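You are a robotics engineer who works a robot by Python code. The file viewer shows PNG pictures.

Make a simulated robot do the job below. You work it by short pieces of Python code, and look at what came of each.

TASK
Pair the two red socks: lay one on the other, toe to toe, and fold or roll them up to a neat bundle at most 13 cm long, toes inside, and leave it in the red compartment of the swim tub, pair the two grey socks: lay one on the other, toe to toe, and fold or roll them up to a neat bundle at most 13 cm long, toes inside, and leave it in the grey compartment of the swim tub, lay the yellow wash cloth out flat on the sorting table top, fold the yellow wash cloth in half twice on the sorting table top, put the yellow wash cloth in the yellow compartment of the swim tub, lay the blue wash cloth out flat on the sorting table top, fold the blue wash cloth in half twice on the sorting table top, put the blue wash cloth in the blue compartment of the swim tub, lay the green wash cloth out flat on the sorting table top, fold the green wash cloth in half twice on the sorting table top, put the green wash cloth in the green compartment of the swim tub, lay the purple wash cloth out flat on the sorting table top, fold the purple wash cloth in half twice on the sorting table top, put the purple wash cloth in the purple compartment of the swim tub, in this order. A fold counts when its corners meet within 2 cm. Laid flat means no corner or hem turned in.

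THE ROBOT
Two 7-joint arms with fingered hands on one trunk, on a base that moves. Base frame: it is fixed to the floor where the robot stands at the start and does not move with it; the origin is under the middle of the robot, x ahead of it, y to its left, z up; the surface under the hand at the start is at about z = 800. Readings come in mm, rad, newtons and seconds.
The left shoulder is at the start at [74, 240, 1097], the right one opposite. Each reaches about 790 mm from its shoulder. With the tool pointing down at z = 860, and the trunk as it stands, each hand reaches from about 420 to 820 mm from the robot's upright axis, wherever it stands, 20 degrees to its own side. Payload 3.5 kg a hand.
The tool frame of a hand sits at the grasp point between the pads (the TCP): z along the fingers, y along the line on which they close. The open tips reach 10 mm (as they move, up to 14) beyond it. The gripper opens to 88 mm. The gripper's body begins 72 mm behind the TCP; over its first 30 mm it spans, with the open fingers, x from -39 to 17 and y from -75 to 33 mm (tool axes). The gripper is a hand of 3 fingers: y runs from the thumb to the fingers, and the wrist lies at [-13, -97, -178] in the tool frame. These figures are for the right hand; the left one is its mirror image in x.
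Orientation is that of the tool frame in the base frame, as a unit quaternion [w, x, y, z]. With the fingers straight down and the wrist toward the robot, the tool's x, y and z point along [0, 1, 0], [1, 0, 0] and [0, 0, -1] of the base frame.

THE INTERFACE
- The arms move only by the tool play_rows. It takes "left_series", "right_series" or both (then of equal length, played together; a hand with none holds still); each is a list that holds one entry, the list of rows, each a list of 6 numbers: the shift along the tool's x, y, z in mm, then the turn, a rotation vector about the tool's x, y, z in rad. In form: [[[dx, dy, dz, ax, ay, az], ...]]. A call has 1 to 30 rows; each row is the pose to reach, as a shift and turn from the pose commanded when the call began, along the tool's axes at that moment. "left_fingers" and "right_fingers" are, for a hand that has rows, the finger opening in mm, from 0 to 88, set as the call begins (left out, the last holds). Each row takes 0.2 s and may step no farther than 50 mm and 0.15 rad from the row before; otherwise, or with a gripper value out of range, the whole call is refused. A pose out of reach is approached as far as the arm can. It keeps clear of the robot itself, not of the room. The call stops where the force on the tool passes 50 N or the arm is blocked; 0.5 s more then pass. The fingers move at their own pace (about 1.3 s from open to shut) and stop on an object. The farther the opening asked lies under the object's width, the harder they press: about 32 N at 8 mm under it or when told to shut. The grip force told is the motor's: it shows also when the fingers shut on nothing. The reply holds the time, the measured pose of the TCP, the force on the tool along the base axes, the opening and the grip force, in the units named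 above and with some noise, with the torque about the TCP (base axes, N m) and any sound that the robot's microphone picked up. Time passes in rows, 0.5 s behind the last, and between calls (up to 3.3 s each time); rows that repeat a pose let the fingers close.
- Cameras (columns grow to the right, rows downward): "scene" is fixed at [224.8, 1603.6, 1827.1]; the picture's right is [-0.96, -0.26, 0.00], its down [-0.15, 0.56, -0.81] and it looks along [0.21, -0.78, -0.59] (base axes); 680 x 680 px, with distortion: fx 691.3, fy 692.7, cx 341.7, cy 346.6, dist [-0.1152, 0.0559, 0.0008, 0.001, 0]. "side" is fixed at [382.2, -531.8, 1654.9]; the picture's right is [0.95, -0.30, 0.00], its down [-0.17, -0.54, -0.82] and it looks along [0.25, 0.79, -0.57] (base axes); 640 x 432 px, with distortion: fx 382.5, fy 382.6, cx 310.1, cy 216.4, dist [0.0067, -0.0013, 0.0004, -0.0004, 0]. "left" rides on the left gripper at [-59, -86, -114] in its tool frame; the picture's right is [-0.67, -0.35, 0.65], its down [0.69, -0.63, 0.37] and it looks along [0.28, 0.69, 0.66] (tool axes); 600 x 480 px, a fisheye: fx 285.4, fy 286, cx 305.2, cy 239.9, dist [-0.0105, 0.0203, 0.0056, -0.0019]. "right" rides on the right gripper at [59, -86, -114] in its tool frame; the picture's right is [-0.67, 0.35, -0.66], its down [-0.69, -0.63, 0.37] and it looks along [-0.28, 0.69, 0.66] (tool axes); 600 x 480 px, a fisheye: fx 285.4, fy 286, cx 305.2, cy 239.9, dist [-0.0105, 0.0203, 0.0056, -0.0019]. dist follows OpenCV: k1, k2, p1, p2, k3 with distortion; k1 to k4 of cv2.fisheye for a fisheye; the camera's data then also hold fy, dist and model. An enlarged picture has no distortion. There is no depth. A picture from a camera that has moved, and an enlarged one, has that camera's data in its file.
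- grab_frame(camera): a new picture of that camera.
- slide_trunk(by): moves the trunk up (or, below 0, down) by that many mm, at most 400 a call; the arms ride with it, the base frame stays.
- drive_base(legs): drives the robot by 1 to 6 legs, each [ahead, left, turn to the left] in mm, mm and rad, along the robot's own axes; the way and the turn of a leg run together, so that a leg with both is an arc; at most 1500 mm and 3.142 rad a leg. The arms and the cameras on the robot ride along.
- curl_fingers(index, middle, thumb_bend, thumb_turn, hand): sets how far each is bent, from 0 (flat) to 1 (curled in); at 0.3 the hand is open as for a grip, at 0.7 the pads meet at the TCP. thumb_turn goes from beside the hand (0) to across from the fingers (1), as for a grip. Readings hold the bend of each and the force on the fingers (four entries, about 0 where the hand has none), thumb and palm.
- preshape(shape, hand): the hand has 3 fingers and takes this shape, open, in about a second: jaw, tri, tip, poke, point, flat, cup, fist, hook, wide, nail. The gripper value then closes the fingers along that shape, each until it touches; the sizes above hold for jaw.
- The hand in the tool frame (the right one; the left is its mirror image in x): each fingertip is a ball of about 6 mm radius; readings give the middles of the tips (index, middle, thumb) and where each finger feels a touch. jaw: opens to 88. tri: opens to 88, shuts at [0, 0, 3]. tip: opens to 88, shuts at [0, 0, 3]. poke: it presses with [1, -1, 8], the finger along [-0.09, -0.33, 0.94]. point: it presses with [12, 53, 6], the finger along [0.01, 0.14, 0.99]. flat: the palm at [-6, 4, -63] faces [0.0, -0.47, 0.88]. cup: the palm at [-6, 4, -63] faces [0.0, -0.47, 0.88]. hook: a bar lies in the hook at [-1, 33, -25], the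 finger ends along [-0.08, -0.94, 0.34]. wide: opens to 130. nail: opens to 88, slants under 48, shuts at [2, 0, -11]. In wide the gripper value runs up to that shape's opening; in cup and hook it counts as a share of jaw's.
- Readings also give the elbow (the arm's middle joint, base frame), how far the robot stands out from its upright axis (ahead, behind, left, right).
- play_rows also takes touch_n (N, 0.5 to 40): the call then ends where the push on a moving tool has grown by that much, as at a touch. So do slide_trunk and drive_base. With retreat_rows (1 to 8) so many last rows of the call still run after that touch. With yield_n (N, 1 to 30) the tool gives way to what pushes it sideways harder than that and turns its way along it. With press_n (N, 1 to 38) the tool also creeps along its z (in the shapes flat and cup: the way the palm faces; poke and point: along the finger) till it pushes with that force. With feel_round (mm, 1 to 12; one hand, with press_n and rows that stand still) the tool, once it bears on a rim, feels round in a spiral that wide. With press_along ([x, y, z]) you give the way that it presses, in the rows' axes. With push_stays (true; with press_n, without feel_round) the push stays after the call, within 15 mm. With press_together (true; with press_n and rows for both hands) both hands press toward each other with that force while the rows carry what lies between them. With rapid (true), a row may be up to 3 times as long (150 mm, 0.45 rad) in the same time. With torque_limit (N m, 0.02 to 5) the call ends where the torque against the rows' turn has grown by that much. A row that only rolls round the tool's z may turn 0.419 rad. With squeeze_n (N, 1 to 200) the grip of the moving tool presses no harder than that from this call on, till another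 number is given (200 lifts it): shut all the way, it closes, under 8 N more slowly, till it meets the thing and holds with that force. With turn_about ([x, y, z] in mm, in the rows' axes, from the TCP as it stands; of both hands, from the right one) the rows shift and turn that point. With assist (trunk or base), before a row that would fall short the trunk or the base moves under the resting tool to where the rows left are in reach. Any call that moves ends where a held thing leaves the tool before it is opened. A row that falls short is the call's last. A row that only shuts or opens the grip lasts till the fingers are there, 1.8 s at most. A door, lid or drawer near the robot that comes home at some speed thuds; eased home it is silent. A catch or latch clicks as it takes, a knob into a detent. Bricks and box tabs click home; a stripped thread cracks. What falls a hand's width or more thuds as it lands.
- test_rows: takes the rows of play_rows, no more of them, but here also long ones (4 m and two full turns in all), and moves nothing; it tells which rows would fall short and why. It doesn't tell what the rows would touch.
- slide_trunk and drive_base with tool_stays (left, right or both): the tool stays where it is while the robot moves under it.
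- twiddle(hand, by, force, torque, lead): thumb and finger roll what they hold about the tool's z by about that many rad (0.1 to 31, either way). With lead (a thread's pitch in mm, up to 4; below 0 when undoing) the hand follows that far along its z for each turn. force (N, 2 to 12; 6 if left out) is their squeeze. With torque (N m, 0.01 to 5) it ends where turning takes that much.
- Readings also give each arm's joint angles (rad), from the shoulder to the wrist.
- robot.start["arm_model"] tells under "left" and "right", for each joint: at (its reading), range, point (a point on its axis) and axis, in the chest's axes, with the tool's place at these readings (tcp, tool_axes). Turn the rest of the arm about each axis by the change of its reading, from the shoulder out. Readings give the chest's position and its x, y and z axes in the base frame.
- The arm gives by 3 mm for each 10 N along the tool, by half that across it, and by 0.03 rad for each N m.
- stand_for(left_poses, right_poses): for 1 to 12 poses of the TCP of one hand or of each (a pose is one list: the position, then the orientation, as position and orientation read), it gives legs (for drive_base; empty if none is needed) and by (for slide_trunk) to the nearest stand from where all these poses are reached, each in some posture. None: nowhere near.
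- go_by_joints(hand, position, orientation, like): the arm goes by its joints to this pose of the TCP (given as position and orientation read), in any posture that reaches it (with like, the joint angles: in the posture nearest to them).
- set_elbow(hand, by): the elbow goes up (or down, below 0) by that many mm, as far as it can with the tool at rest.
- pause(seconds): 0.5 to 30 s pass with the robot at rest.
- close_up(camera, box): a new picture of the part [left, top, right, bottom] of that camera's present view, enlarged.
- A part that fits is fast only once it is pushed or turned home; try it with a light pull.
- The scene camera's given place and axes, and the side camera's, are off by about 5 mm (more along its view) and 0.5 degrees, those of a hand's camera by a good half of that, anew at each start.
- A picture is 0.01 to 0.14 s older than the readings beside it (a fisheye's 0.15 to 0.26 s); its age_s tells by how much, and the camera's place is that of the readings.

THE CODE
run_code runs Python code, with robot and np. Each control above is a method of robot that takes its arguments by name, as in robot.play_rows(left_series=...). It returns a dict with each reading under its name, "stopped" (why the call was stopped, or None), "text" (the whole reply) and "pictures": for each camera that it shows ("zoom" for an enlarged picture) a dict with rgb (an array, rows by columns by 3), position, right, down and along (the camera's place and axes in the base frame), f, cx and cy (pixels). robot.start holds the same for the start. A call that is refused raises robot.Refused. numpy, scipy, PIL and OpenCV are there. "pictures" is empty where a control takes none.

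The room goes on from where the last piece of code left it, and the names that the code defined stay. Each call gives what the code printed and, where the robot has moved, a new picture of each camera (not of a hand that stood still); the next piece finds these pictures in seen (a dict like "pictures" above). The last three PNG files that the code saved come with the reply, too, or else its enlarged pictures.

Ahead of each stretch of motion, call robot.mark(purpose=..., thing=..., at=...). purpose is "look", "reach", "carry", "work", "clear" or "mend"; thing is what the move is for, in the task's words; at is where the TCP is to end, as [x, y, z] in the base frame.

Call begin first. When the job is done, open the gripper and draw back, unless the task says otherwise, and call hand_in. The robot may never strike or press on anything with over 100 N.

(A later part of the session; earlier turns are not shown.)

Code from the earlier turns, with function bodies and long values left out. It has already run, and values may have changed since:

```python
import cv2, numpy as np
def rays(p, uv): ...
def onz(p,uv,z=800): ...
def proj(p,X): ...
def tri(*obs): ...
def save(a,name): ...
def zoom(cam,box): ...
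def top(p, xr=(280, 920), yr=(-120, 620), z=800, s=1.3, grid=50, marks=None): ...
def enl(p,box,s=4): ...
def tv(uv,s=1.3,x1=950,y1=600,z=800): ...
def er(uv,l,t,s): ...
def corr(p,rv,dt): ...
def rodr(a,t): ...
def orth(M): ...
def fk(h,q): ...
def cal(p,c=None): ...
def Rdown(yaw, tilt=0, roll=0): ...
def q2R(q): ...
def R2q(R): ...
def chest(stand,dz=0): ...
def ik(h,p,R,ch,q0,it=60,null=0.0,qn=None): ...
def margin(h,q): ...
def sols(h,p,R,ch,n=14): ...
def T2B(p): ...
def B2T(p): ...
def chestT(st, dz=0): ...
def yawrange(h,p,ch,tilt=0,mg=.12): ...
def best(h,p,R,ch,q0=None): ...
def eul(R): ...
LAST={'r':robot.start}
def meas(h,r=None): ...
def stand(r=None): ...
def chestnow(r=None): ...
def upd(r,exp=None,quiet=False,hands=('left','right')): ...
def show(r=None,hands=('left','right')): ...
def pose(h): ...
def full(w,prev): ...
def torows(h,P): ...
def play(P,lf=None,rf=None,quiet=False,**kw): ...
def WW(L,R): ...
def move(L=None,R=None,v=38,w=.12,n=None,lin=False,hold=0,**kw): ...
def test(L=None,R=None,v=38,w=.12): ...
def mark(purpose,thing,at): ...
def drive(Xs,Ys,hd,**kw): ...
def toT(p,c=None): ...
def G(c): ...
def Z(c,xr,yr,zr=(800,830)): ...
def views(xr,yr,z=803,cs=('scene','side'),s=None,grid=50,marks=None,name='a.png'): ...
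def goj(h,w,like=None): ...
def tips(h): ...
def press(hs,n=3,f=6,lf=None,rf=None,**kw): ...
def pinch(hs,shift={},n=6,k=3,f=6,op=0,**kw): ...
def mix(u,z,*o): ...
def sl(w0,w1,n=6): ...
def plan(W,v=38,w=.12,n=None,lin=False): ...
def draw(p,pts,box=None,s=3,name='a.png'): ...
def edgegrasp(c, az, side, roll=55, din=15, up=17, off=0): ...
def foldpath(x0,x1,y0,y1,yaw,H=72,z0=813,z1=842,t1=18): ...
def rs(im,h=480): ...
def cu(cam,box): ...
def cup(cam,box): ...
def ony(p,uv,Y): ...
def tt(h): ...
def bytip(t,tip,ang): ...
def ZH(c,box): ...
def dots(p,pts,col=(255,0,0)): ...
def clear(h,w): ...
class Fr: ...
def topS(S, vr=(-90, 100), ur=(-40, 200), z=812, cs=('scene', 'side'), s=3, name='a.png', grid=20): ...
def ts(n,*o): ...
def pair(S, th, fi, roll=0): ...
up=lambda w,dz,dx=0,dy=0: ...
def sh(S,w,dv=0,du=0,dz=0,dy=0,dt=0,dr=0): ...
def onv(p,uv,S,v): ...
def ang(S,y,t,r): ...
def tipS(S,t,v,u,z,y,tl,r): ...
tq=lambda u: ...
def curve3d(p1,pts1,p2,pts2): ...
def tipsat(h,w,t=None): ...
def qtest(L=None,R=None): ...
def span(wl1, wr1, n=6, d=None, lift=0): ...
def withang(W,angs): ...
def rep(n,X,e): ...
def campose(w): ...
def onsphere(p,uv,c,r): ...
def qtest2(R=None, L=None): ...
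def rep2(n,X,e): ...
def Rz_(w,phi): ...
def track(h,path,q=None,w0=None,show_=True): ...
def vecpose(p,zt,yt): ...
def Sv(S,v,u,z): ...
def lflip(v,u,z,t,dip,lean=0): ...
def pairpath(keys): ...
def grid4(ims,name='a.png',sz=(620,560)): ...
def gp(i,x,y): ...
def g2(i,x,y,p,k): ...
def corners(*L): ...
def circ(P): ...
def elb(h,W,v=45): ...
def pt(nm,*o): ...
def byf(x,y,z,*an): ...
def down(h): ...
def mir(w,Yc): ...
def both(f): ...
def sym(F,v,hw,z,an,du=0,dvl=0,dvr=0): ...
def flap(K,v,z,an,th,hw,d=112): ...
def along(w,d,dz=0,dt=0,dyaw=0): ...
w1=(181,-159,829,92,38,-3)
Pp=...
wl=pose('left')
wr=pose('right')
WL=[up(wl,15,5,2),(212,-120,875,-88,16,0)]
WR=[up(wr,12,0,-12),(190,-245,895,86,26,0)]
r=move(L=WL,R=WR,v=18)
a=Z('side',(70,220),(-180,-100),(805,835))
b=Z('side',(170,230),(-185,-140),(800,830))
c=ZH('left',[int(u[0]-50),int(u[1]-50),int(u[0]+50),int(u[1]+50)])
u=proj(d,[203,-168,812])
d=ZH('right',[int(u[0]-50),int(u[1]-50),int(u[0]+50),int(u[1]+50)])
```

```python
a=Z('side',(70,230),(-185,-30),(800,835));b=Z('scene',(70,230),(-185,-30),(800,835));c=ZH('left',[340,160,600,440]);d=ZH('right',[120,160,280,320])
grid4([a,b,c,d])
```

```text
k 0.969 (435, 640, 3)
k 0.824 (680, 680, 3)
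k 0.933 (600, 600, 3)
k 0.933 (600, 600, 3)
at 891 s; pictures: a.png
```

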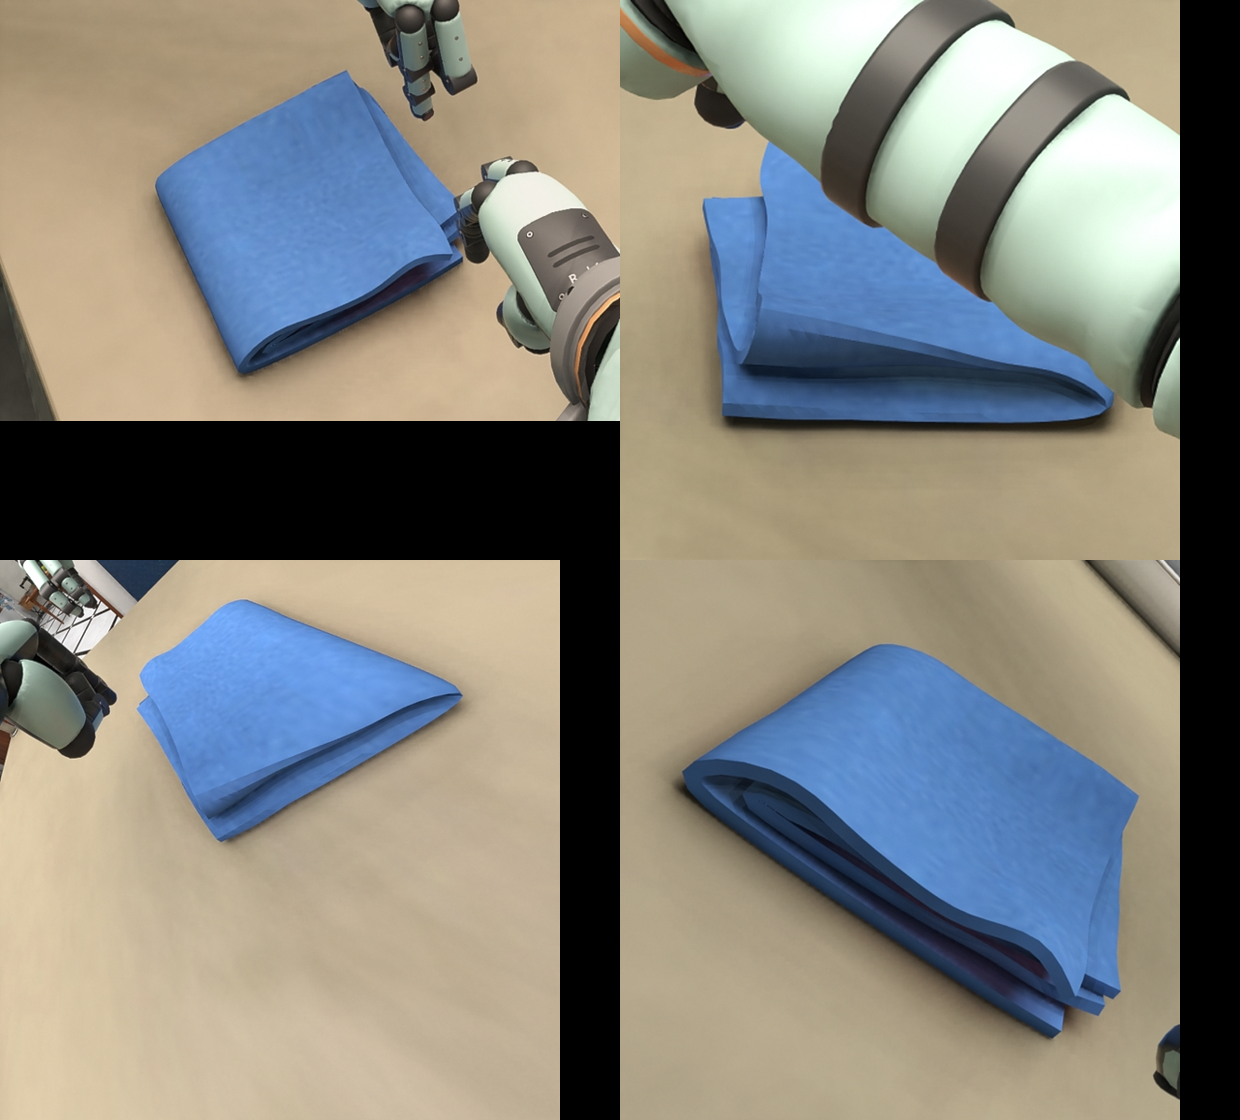

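```python
KS=[.969,.824,.933,.933]
pt('far crease',gp(1,724,412),gp(2,221,838));pt('flap crease',gp(1,741,362),gp(2,212,816));pt('flap top',gp(0,347,72),gp(3,1138,797));pt('foldL',gp(1,1110,402),gp(2,461,695));pt('foldR',gp(0,238,365),gp(3,684,773));pt('T2',gp(1,705,199),gp(2,138,709),gp(3,1120,990))
pt('T1',gp(0,450,255),gp(3,1075,995));pt('T4',gp(0,462,258),gp(3,1063,1027))
```

```text
far crease [205. -44. 805.] [1.0, 1.0]
flap crease [200. -49. 820.] [2.0, 2.0]
flap top [196. -57. 839.] [1.0, 1.0]
foldL [ 85. -49. 813.] [1.0, 1.0]
foldR [  85. -170.  803.] [0.4, 0.4]
T2 [ 219. -147.  817.] [1.0, 2.5, 2.1]
T1 [ 197. -179.  828.] [1.2, 1.2]
T4 [ 206. -172.  812.] [0.6, 0.6]
at 891 s; pictures: none, as the robot has not moved
```

```python
tpl=np.array([-2.5,-2.8,1.1]);tpr=np.array([2.5,-2.8,1.1])
aR=(88,16,3);aL=(-88,12,0)
wr=bytip(tpr,(212,-142,826),aR);wl=bytip(tpl,(184,-72,850),aL)
WR=[up(wr,45,-6,-30),wr];WL=[up(wl,15,10,-18),wl]
print(qtest(L=WL,R=WR))
mark('mend','blue wash cloth',wr)
r=robot.preshape(shape='poke',hand='right');LAST['r']=r
r=move(L=WL,R=WR,v=20)
print(tt('right'),tips('right').round(1),tips('left').round(1))
a=Z('side',(150,230),(-185,-30),(800,835));b=Z('scene',(140,230),(-185,-30),(800,835));c=ZH('left',[240,200,460,420]);d=ZH('right',[200,220,340,360])
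grid4([a,b,c,d])
```

```text
every row is in reach
t 894.8 stopped: None
  L [185.3 -73.3 852.4] [-87.7  12.1   0.1] F [0.4 0.3 0. ] open 0.0 grip 0.0 q [ 1.   0.5 -0.5  1.3  1.9 -1.5 -0.4]
  R [ 214.6 -138.2  827.2] [87.7 16.1  3.1] F [ 0.4 -0.6 -0.3] open 0.0 grip 0.0 q [ 1.1  0.4 -0.5  1.   2.  -1.5 -0.7]
  > left joints allow a turn about the tool's z of: [1.222, -2.618] | right joints allow a turn about the tool's z of: [3.142, -0.524]
[[  2.6   0.2   3.2]
 [ -8.   -3.4 -38.5]
 [  5.1  -2.  -35.1]] [[ 211.8 -137.1  824.3]
 [ 224.1 -152.4  862.8]
 [ 210.9 -149.8  860.6]] [[183.3 -73.6 850.2]
 [191.6 -62.1 890.8]
 [180.  -63.7 887. ]]
k 0.969 (435, 640, 3)
k 0.824 (680, 680, 3)
k 0.933 (600, 600, 3)
k 0.933 (600, 600, 3)
at 895 s; pictures: scene, right, left, side, a.png
```

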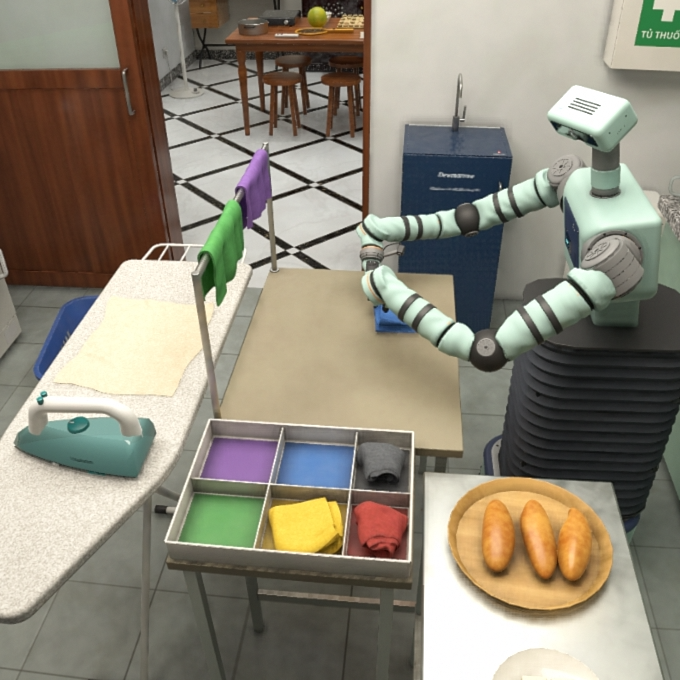

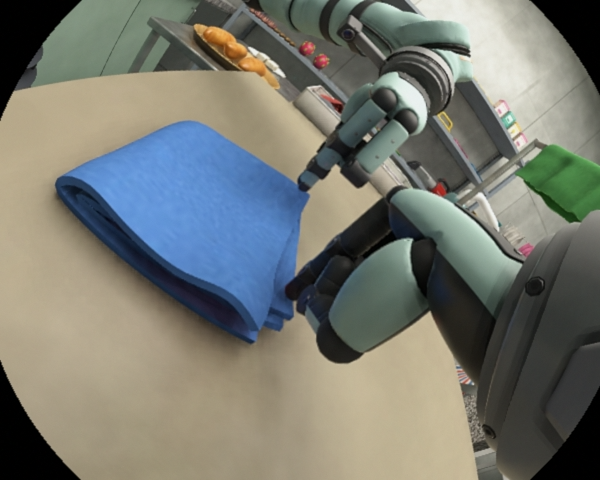

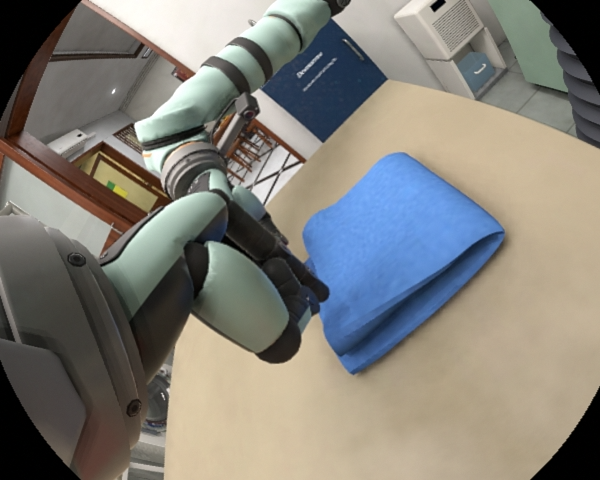

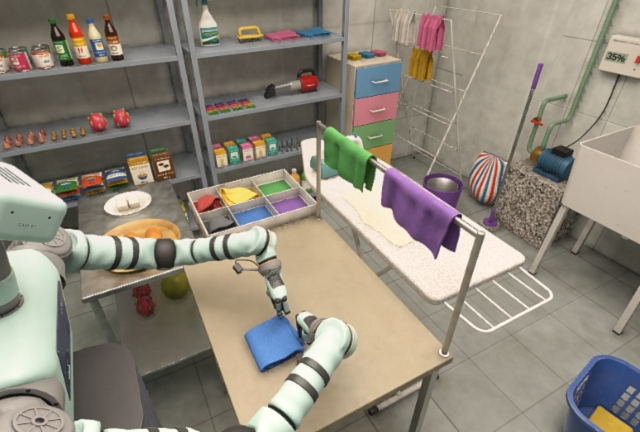

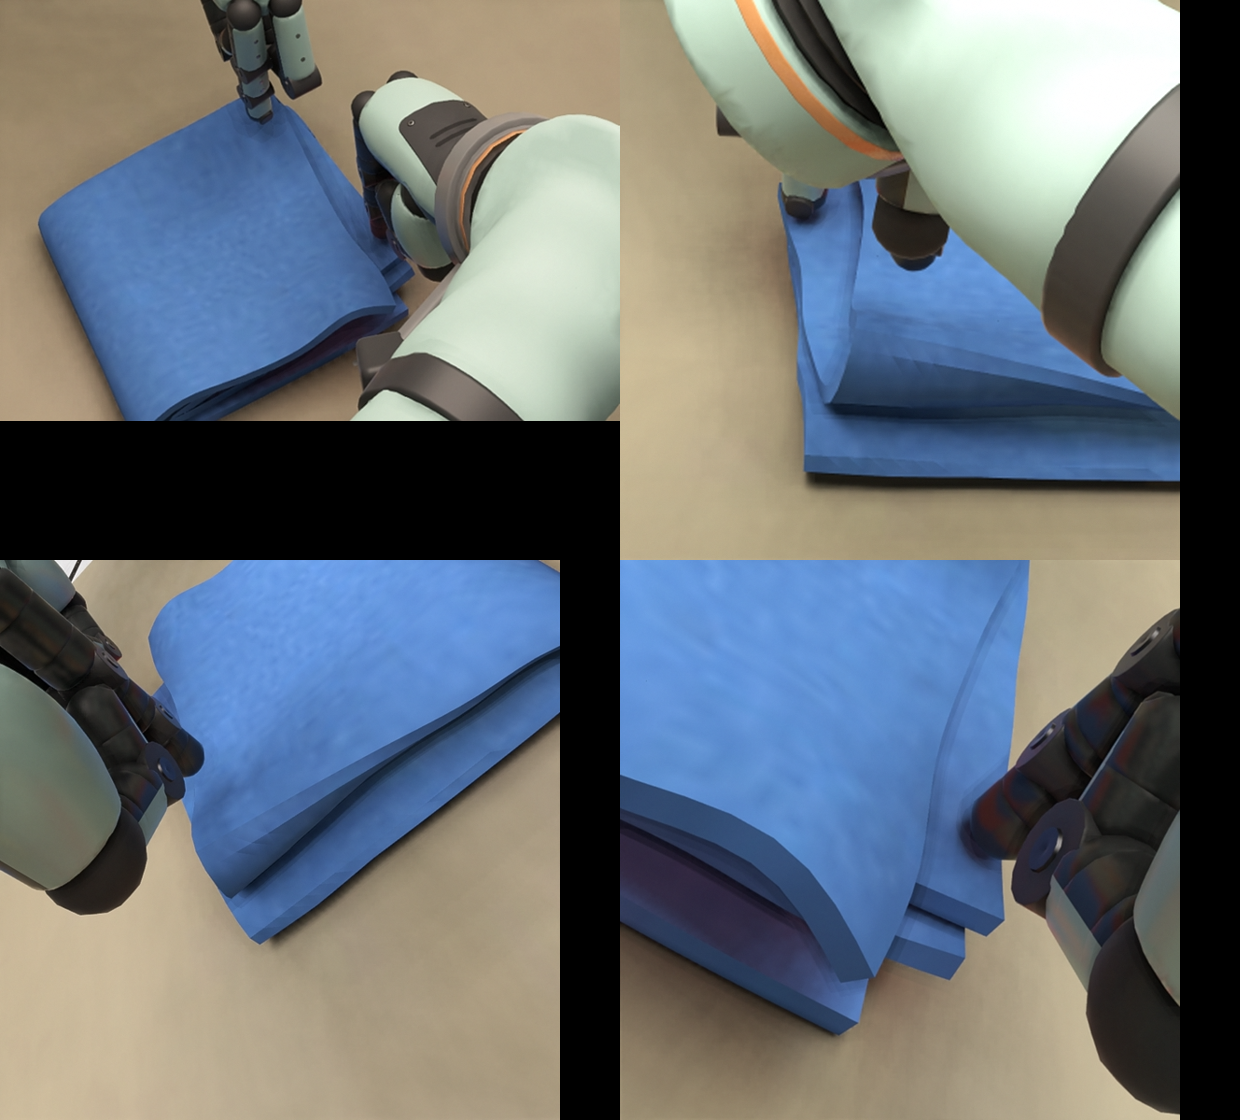

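```python
w=up(pose('right'),-5,0,-2)
r=move(R=[w],n=2,lin=True,quiet=True)
r=play({'right':np.repeat([pose('right')],6,0)},press_n=4,push_stays=True,press_along=down('right'))
print(tips('right').round(1))
W=[bytip(tpl,p,aL) for p in [(184,-71,841),(184,-64,835),(184,-56,831)]]
mark('mend','blue wash cloth',W[-1])
r=move(L=W,v=4)
print(tips('right').round(1),tips('left').round(1),r['right_ft_force'])
a=Z('side',(150,230),(-185,-30),(800,835));b=Z('scene',(140,230),(-185,-30),(800,835));c=ZH('left',[240,200,460,420]);d=ZH('right',[200,220,340,360])
grid4([a,b,c,d])
```

```text
t 897.5 stopped: None
  R [ 214.8 -142.5  817.2] [87.6 16.1  2.9] F [-0.2  0.4  1.9] open 0.0 grip 0.0 q [ 1.1  0.4 -0.5  1.   2.  -1.5 -0.7]
  > right joints allow a turn about the tool's z of: [3.316, -0.524]
[[ 212.1 -141.4  814.3]
 [ 224.2 -156.7  852.8]
 [ 211.1 -154.1  850.6]]
t 900.4 stopped: None
  L [187.3 -60.2 832. ] [-87.7  12.1   0. ] F [-0.2  0.7 -0.2] open 0.0 grip 0.1 q [ 1.   0.5 -0.5  1.3  1.9 -1.5 -0.5]
  > left joints allow a turn about the tool's z of: [1.047, -2.618]
[[ 209.2 -148.7  813.1]
 [ 222.4 -156.   849.5]
 [ 210.5 -153.9  846.5]] [[185.3 -60.4 829.8]
 [193.7 -48.9 870.3]
 [182.1 -50.6 866.6]] [0.4, 1.3, 2.7]
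k 0.969 (435, 640, 3)
k 0.824 (680, 680, 3)
k 0.933 (600, 600, 3)
k 0.933 (600, 600, 3)
at 900 s; pictures: scene, right, left, side, a.png
```

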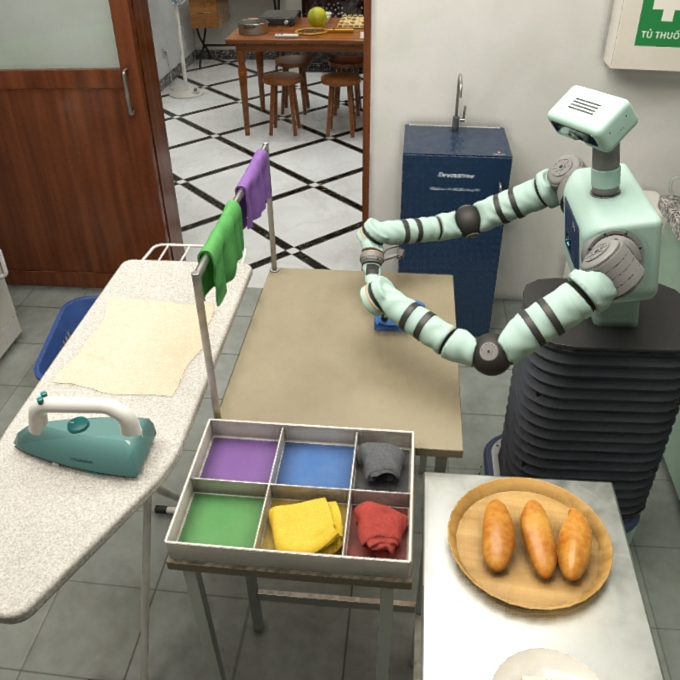

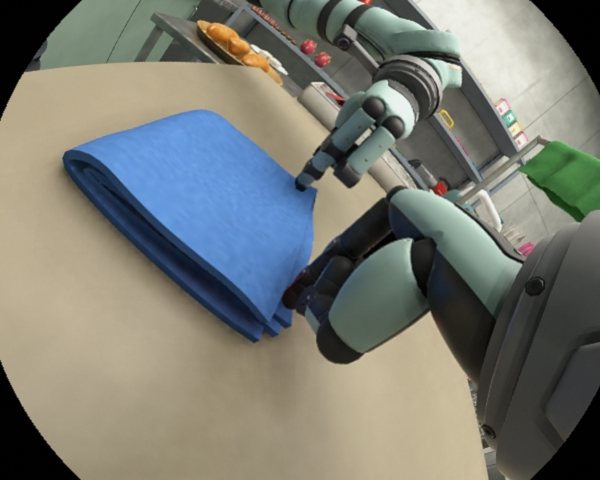

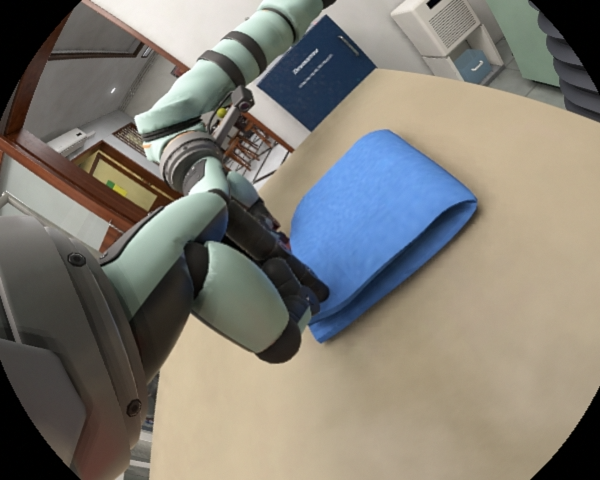

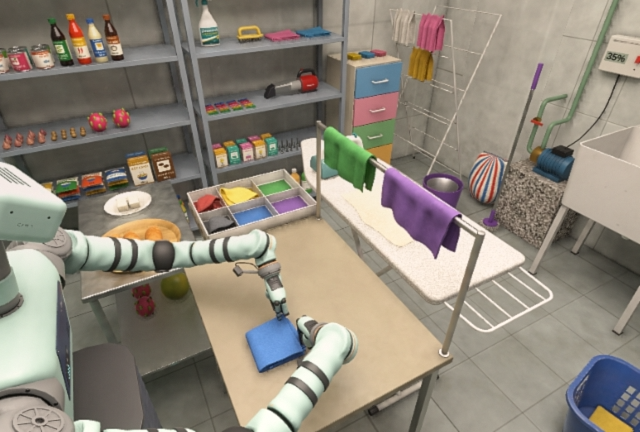

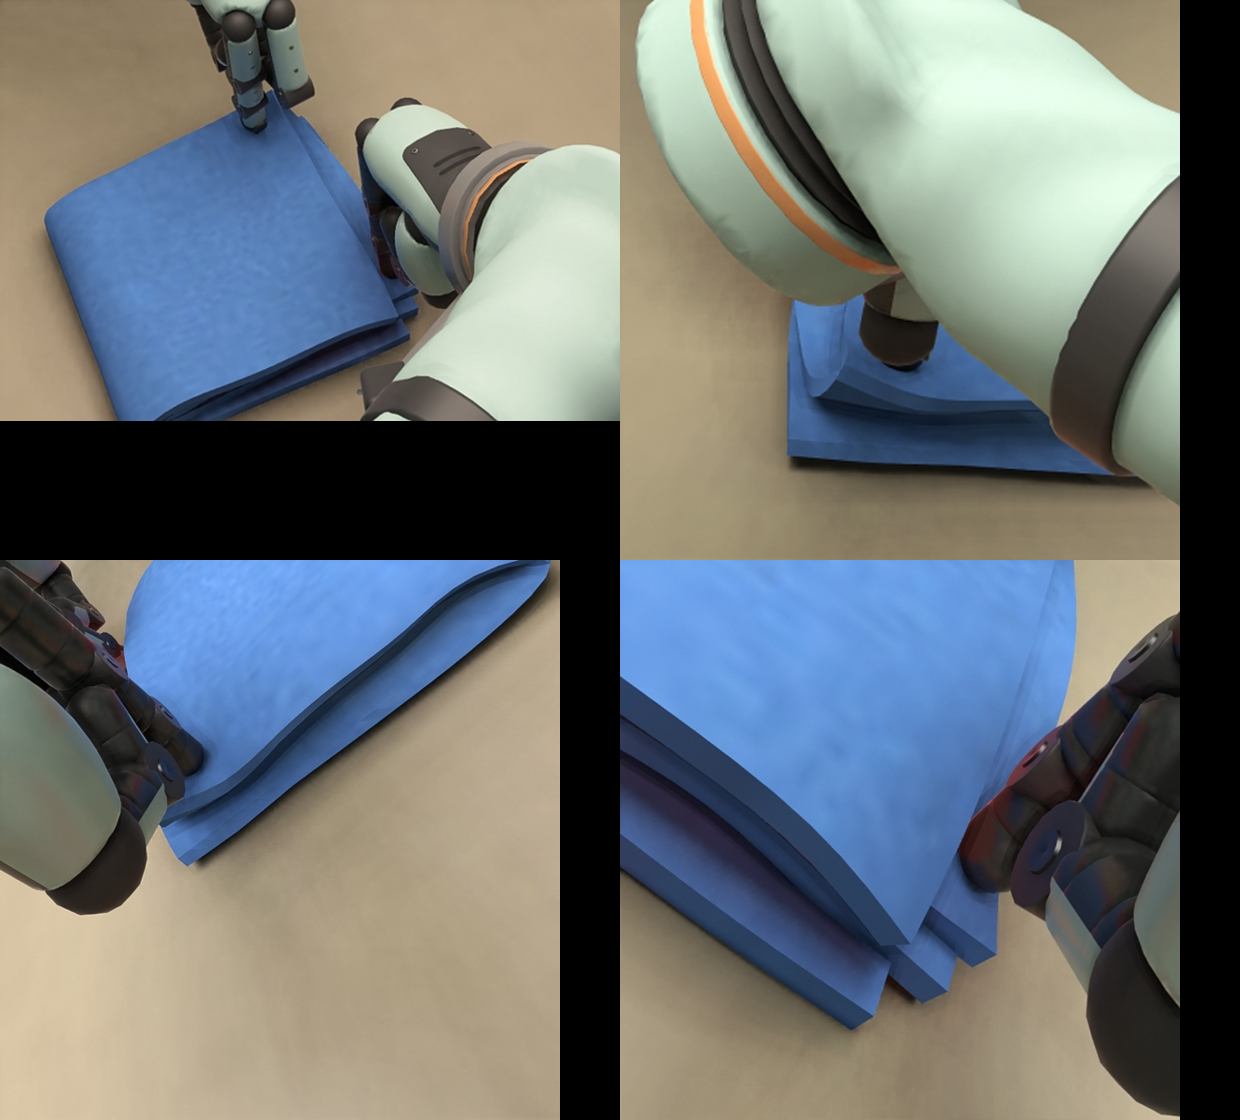

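```python
KS=[.969,.824,.933,.933]
P=corners([gp(0,398,316),gp(3,908,944)],[gp(0,417,289),gp(3,997,955)],[gp(0,417,309),gp(3,948,992)],[gp(0,409,334),gp(3,874,1017)])
pt('far crease',gp(1,790,452),gp(2,188,863));pt('flap crease',gp(1,815,397),gp(2,163,820))
```

```text
T1 [ 199.2 -178.   819.4] [0.5, 0.5]
T2 [ 212.8 -168.6  817. ] [0.6, 0.6]
T3 [ 209.2 -175.3  814.1] [0.5, 0.5]
T4 [ 200.6 -184.9  814.8] [0.4, 0.4]
{'12': (17, 17), '13': (12, 10), '14': (8, 7), '23': (8, 8), '24': (21, 20), '34': (13, 13)}
far crease [210. -49. 805.] [0.4, 0.4]
flap crease [205. -55. 818.] [0.3, 0.3]
at 900 s; pictures: none, as the robot has not moved
```

```python
for nm,uv,z in [('T1',(398,316),818.5),('T2',(417,289),813.5),('T3',(417,309),809),('T4',(409,334),804.5)]: print(nm,onz(*gp(0,*uv),z).round(1))
w=pose('left');W=[up(w,-3,1,4),up(w,-6,2,8)]
r=move(L=W,v=3)
print(tips('right').round(1),tips('left').round(1),r['right_ft_force'])
a=Z('side',(150,230),(-185,-30),(800,835));b=Z('scene',(140,230),(-185,-30),(800,835));c=ZH('left',[240,200,460,420]);d=ZH('right',[200,220,340,360])
grid4([a,b,c,d])
```

```text
T1 [ 199.2 -177.1  818.5]
T2 [ 213.6 -165.7  813.5]
T3 [ 210.6 -171.6  809. ]
T4 [ 203.5 -177.9  804.5]
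t 901.7 stopped: None
  L [187.9 -52.2 826.6] [-87.7  12.1   0.1] F [0.1 0.5 1. ] open 0.0 grip 0.1 q [ 1.   0.5 -0.5  1.3  1.9 -1.5 -0.5]
  > left joints allow a turn about the tool's z of: [1.047, -2.793]
[[ 210.4 -147.9  813.2]
 [ 222.5 -156.5  849.3]
 [ 210.6 -154.5  846.3]] [[185.9 -52.4 824.4]
 [194.3 -40.9 865. ]
 [182.7 -42.6 861.2]] [-0.9, 0.5, 4.4]
k 0.969 (435, 640, 3)
k 0.824 (680, 680, 3)
k 0.933 (600, 600, 3)
k 0.933 (600, 600, 3)
at 902 s; pictures: scene, left, side, a.png
```

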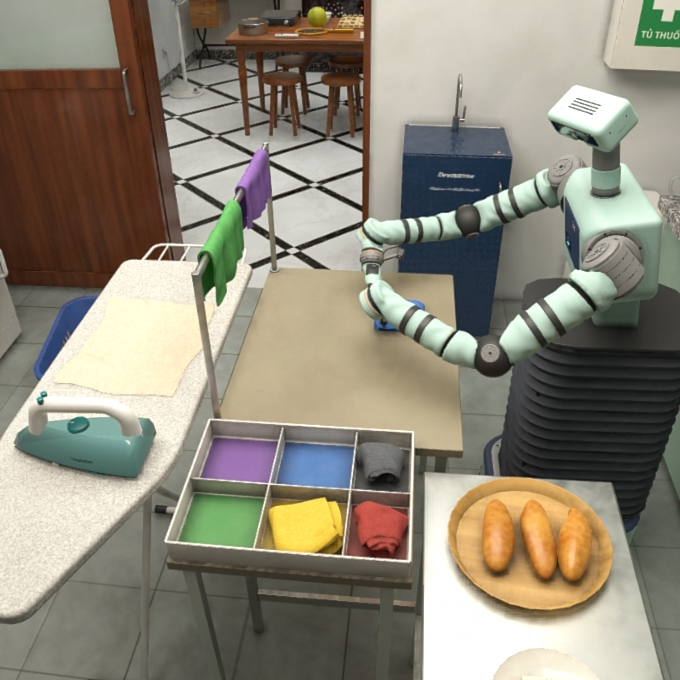

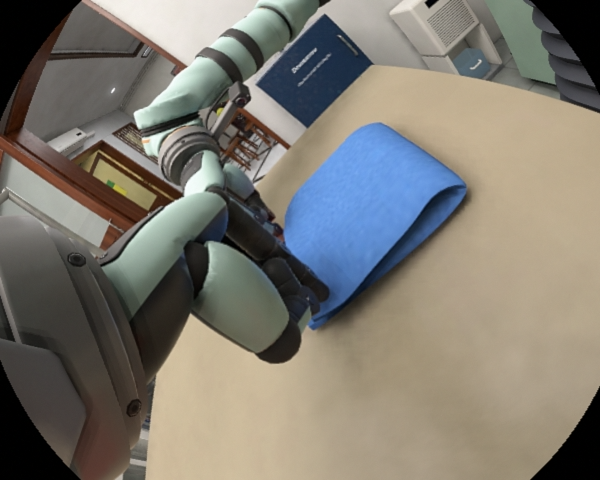

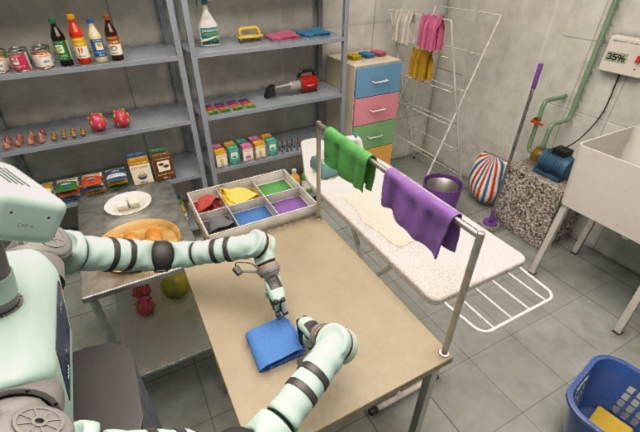

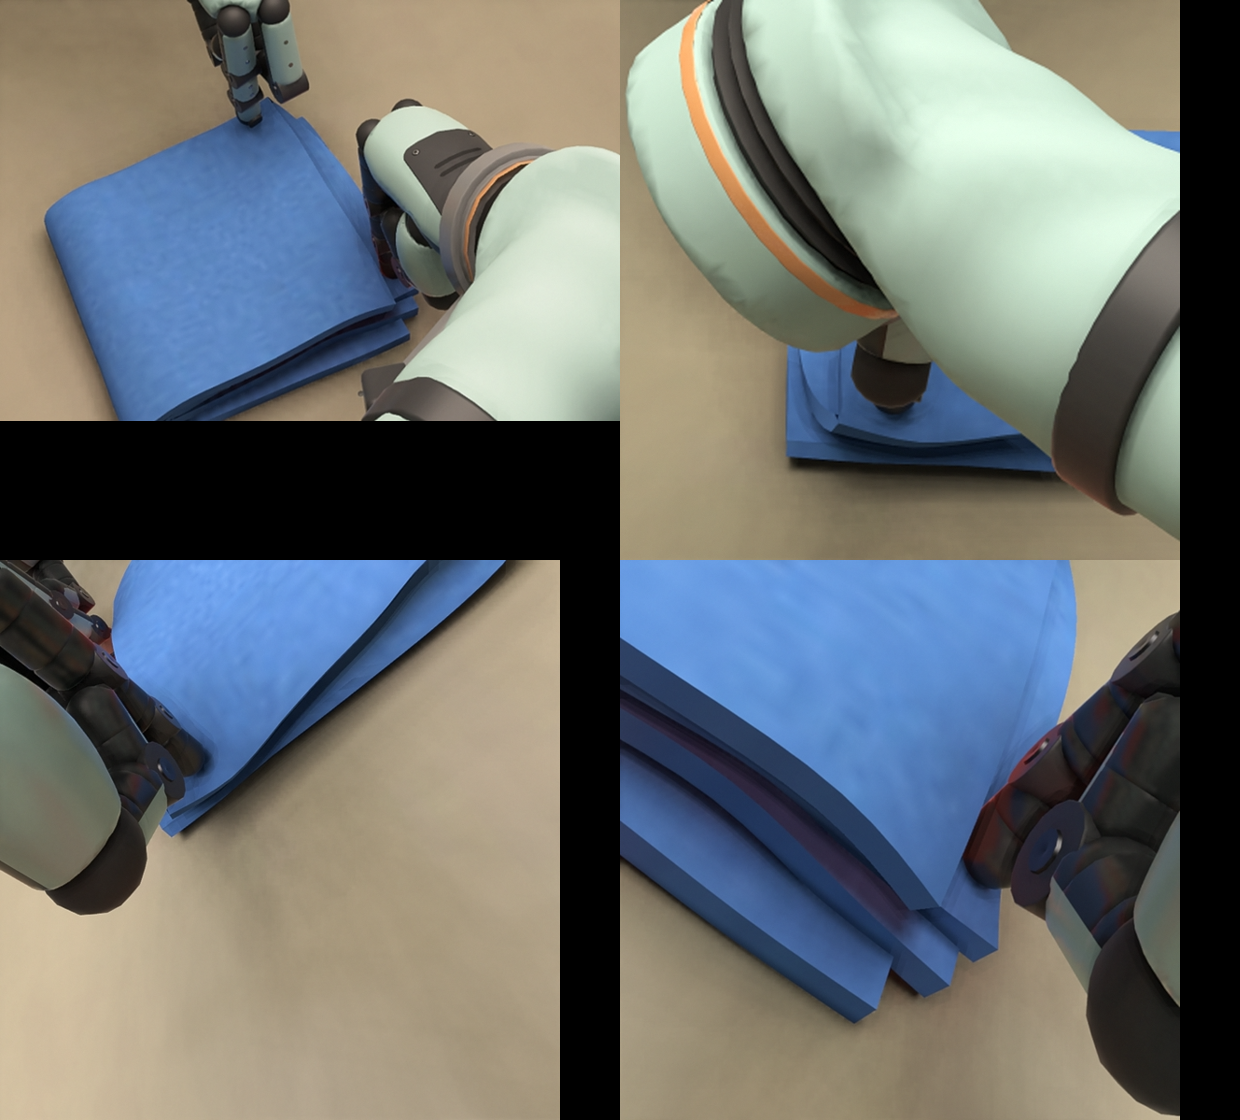

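```python
w=pose('left');Pp=np.array([up(w,-2,0,0),up(w,-4,0,1),up(w,-4,0,2),up(w,-4,0,3),up(w,-4,0,3),up(w,-4,0,3)])
r=play({'left':Pp},press_n=3,press_along=down('left'))
print(tips('right').round(1),tips('left').round(1),r['right_ft_force'])
a=Z('side',(150,230),(-185,-30),(800,835));b=Z('scene',(140,230),(-185,-30),(800,835));c=ZH('left',[240,200,460,420]);d=ZH('right',[200,220,340,360])
grid4([a,b,c,d])
```

```text
t 903.4 stopped: None
  L [188.  -49.  817.3] [-87.7  12.1   0.1] F [ 0.7 -0.6  1.5] open 0.0 grip 0.1 q [ 1.   0.5 -0.5  1.3  1.9 -1.5 -0.6]
  > left joints allow a turn about the tool's z of: [1.047, -2.793]
[[ 210.  -146.8  811.1]
 [ 222.3 -156.3  848.7]
 [ 210.3 -154.2  845.7]] [[186.  -49.3 815.1]
 [194.3 -37.8 855.7]
 [182.7 -39.4 851.9]] [-1.3, -0.8, 4.5]
k 0.969 (435, 640, 3)
k 0.824 (680, 680, 3)
k 0.933 (600, 600, 3)
k 0.933 (600, 600, 3)
at 903 s; pictures: scene, left, side, a.png
```

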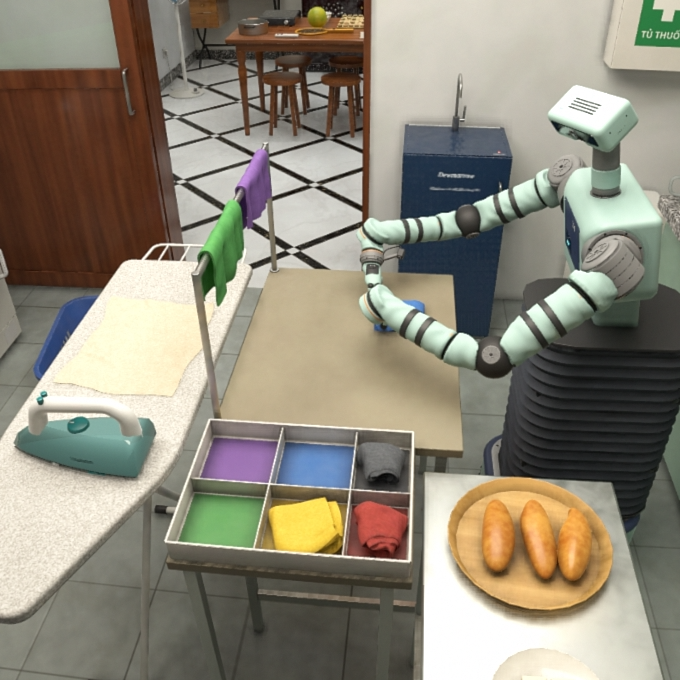

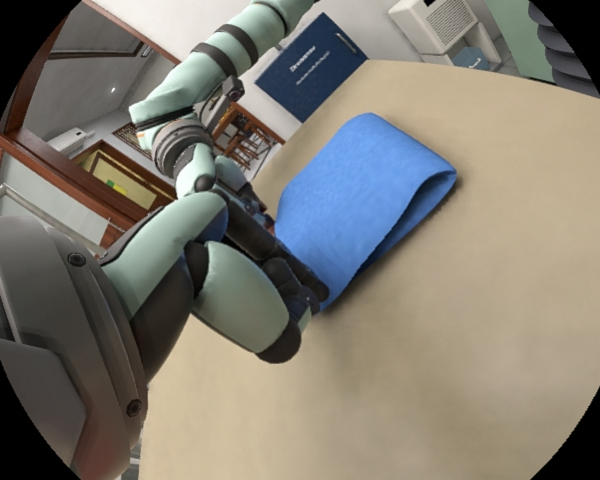

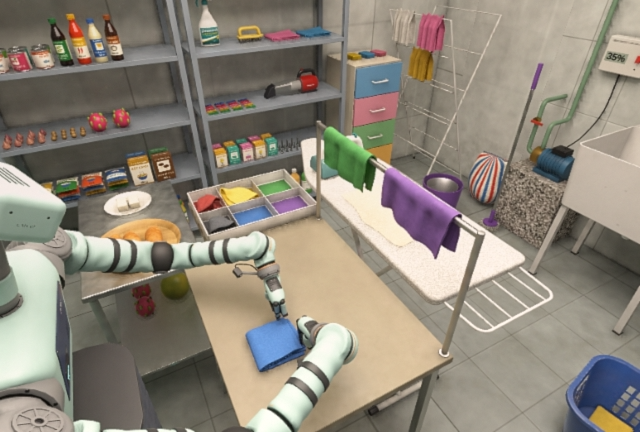

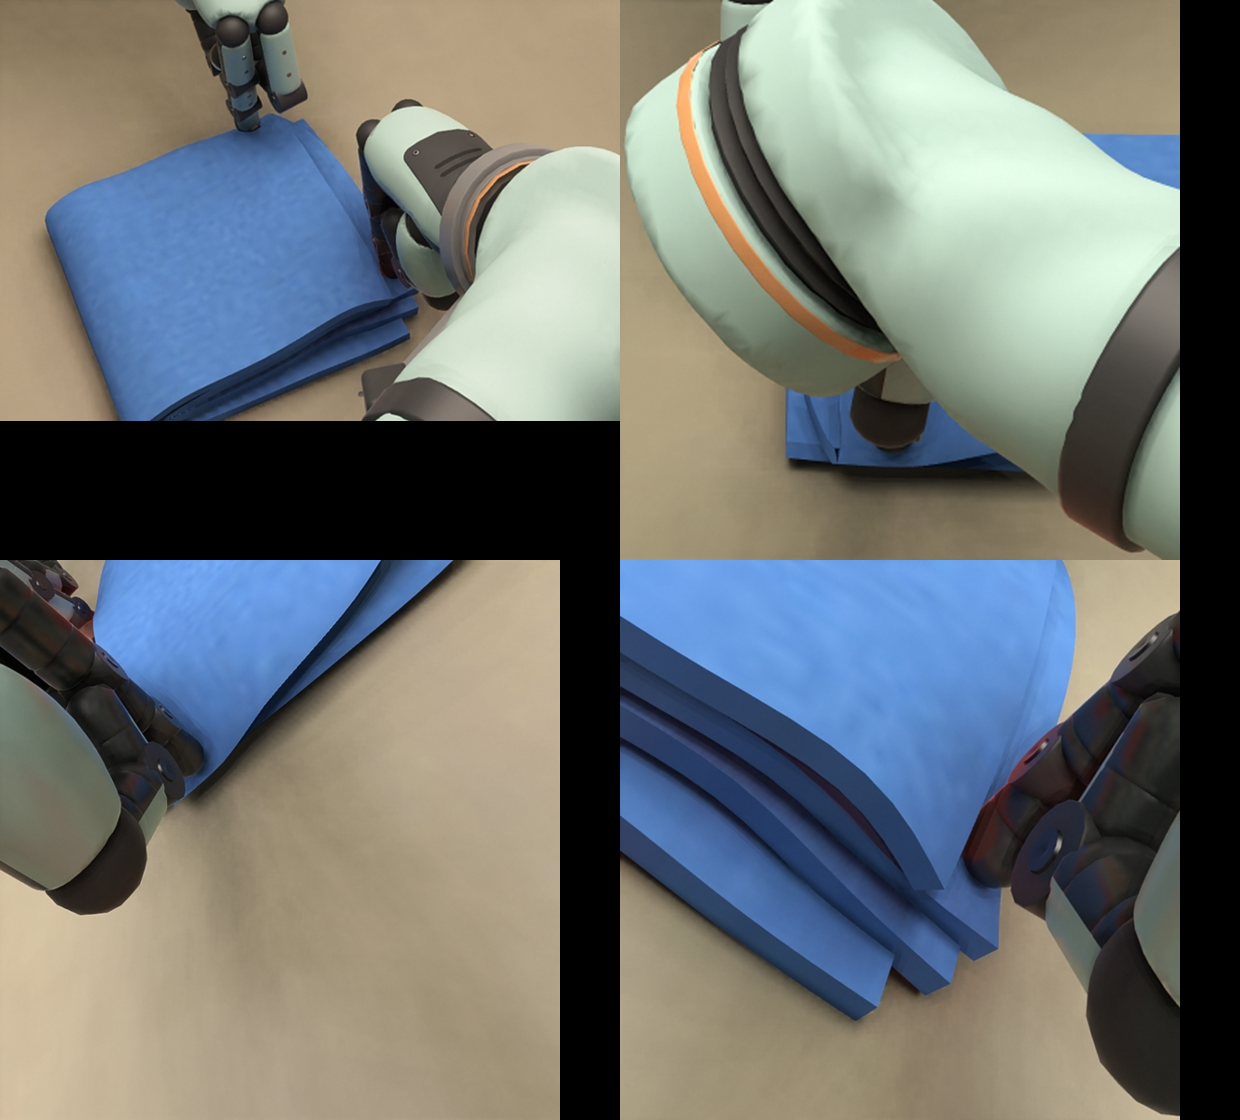

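```python
wl=pose('left');wr=pose('right')
mark('clear','blue wash cloth',up(wr,70,0,-60))
PR=np.array([up(wr,4,0,-3),up(wr,12,1,-7),up(wr,26,3,-14),up(wr,42,3,-28),up(wr,56,0,-46),up(wr,66,-4,-66),up(wr,70,-6,-80),up(wr,71,-6,-85)])
PL=np.array([wl,wl,wl,up(wl,6,0,0),up(wl,18,0,0),up(wl,34,0,-2),up(wl,46,0,-4),up(wl,52,0,-5)])
r=play({'left':PL,'right':PR})
a=Z('side',(150,230),(-185,-30),(800,835));b=Z('scene',(140,230),(-185,-30),(800,835));c=G('left');d=G('right')
u=proj(c,[203,-168,812]);c=ZH('left',[int(u[0]-50),int(u[1]-50),int(u[0]+50),int(u[1]+50)]);u=proj(d,[203,-168,812]);d=ZH('right',[int(u[0]-50),int(u[1]-50),int(u[0]+50),int(u[1]+50)])
grid4([a,b,c,d])
```

```text
t 905.5 stopped: None
  L [187.9 -54.3 867.3] [-87.7  12.    0. ] F [0.3 0.6 1. ] open 0.0 grip 0.0 q [ 1.   0.5 -0.5  1.3  2.  -1.6 -0.4]
  R [ 207.  -229.1  883.4] [87.6 16.1  2.9] F [ 0.1 -0.5  0. ] open 0.0 grip 0.0 q [ 1.   0.6 -0.4  1.2  2.2 -1.7 -0.6]
  > left joints allow a turn about the tool's z of: [1.222, -2.443] | right joints allow a turn about the tool's z of: [2.618, -0.873]
k 0.969 (435, 640, 3)
k 0.824 (680, 680, 3)
k 0.933 (600, 600, 3)
k 0.933 (600, 600, 3)
at 906 s; pictures: scene, right, left, side, a.png
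```

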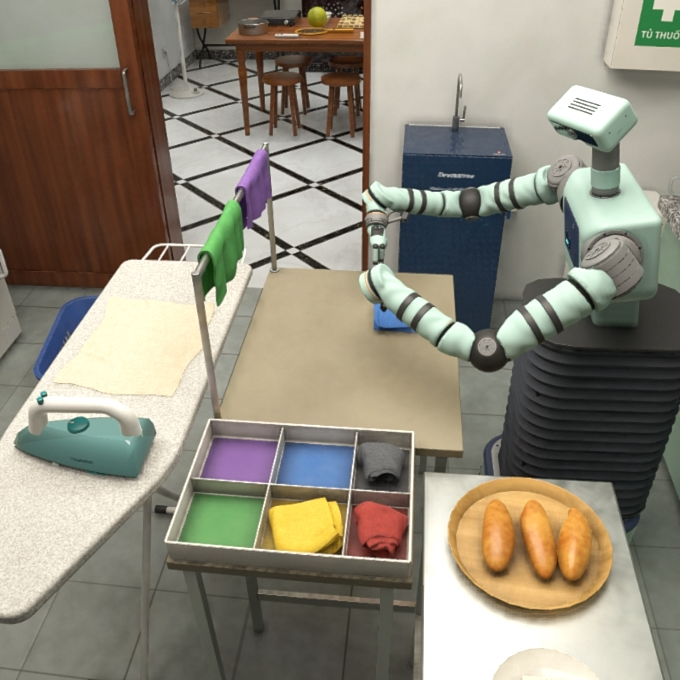

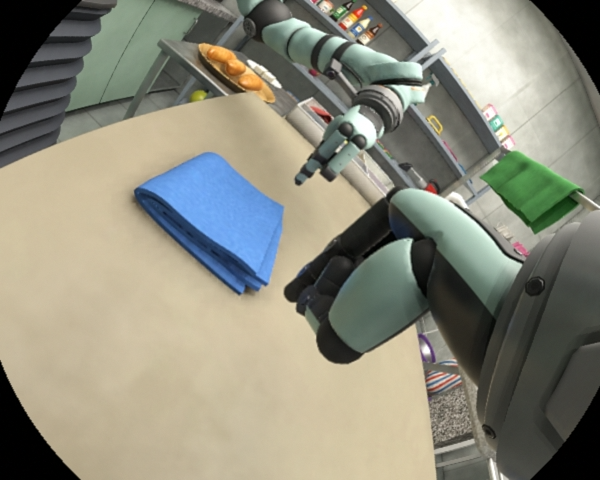

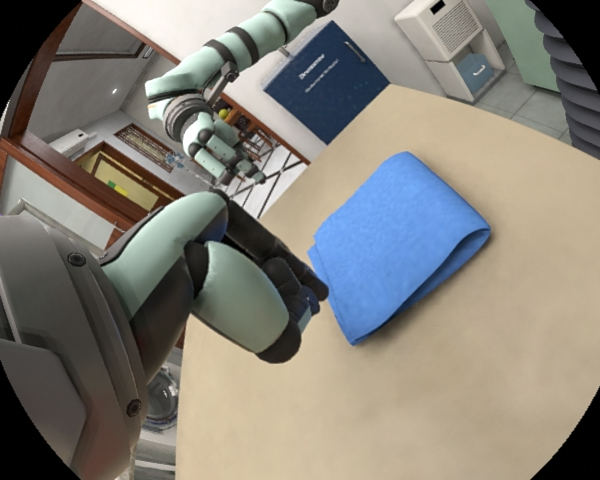

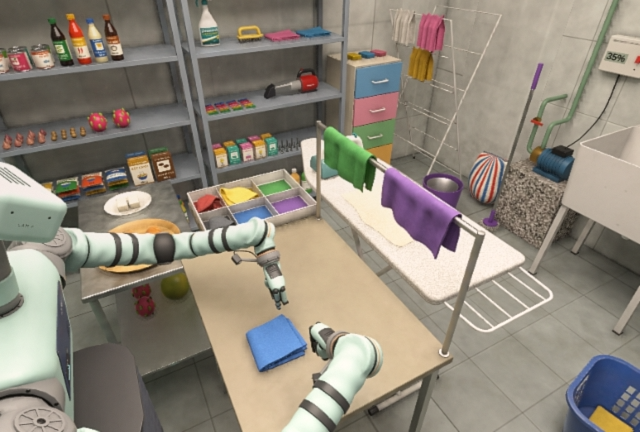

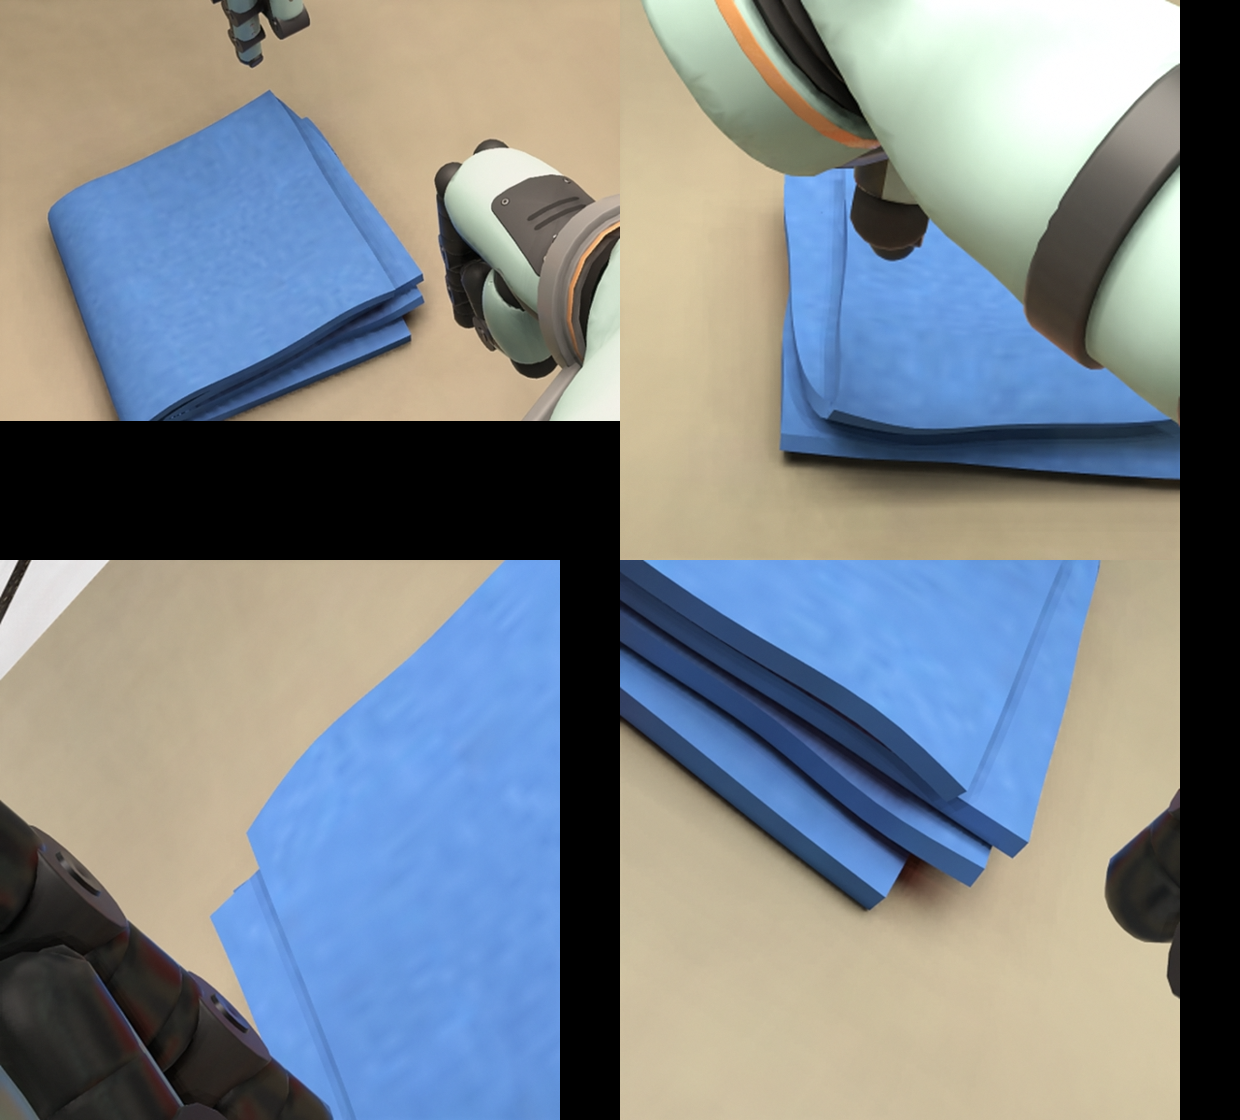

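```python
P=corners([gp(0,396,287),gp(2,247,832),gp(3,967,792)],[gp(0,423,276),gp(2,211,916),gp(3,1029,842)],[gp(0,423,298),gp(3,985,871)],[gp(0,410,335),gp(3,886,897)])
for nm,uv,z in [('T1',(396,287),821),('T2',(423,276),816.5),('T3',(423,298),811),('T4',(410,335),804.5)]: print(nm,onz(*gp(0,*uv),z).round(1))
```

```text
T1 [ 204.1 -165.1  820.4] [0.2, 0.4, 0.5]
T2 [ 219.  -161.1  815.7] [1.5, 0.4, 1.5]
T3 [ 212.8 -174.3  818.7] [0.6, 0.6]
T4 [ 203.6 -180.3  807.3] [0.7, 0.7]
{'12': (16, 15), '13': (13, 13), '14': (20, 15), '23': (15, 15), '24': (26, 25), '34': (16, 11)}
T1 [ 203.9 -165.8  821. ]
T2 [ 217.8 -163.2  816.5]
T3 [ 214.6 -169.2  811. ]
T4 [ 203.7 -178.6  804.5]
at 906 s; pictures: none, as the robot has not moved
```

```python
pt('flap crease top',gp(1,832,408),gp(0,269,91));pt('far crease',gp(1,781,440),gp(0,306,118))
a=Z('side',(180,225),(-90,-35),(800,835));b=Z('scene',(170,230),(-100,-35),(800,835));c=ZH('left',[310,280,390,360]);d=ZH('right',[235,190,305,260])
grid4([a,b,c,d])
```

```text
flap crease top [200. -45. 821.] [0.6, 0.6]
far crease [213. -55. 805.] [0.1, 0.1]
k 0.969 (435, 640, 3)
k 0.824 (680, 680, 3)
k 0.933 (600, 600, 3)
k 0.933 (600, 600, 3)
at 906 s; pictures: a.png
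```

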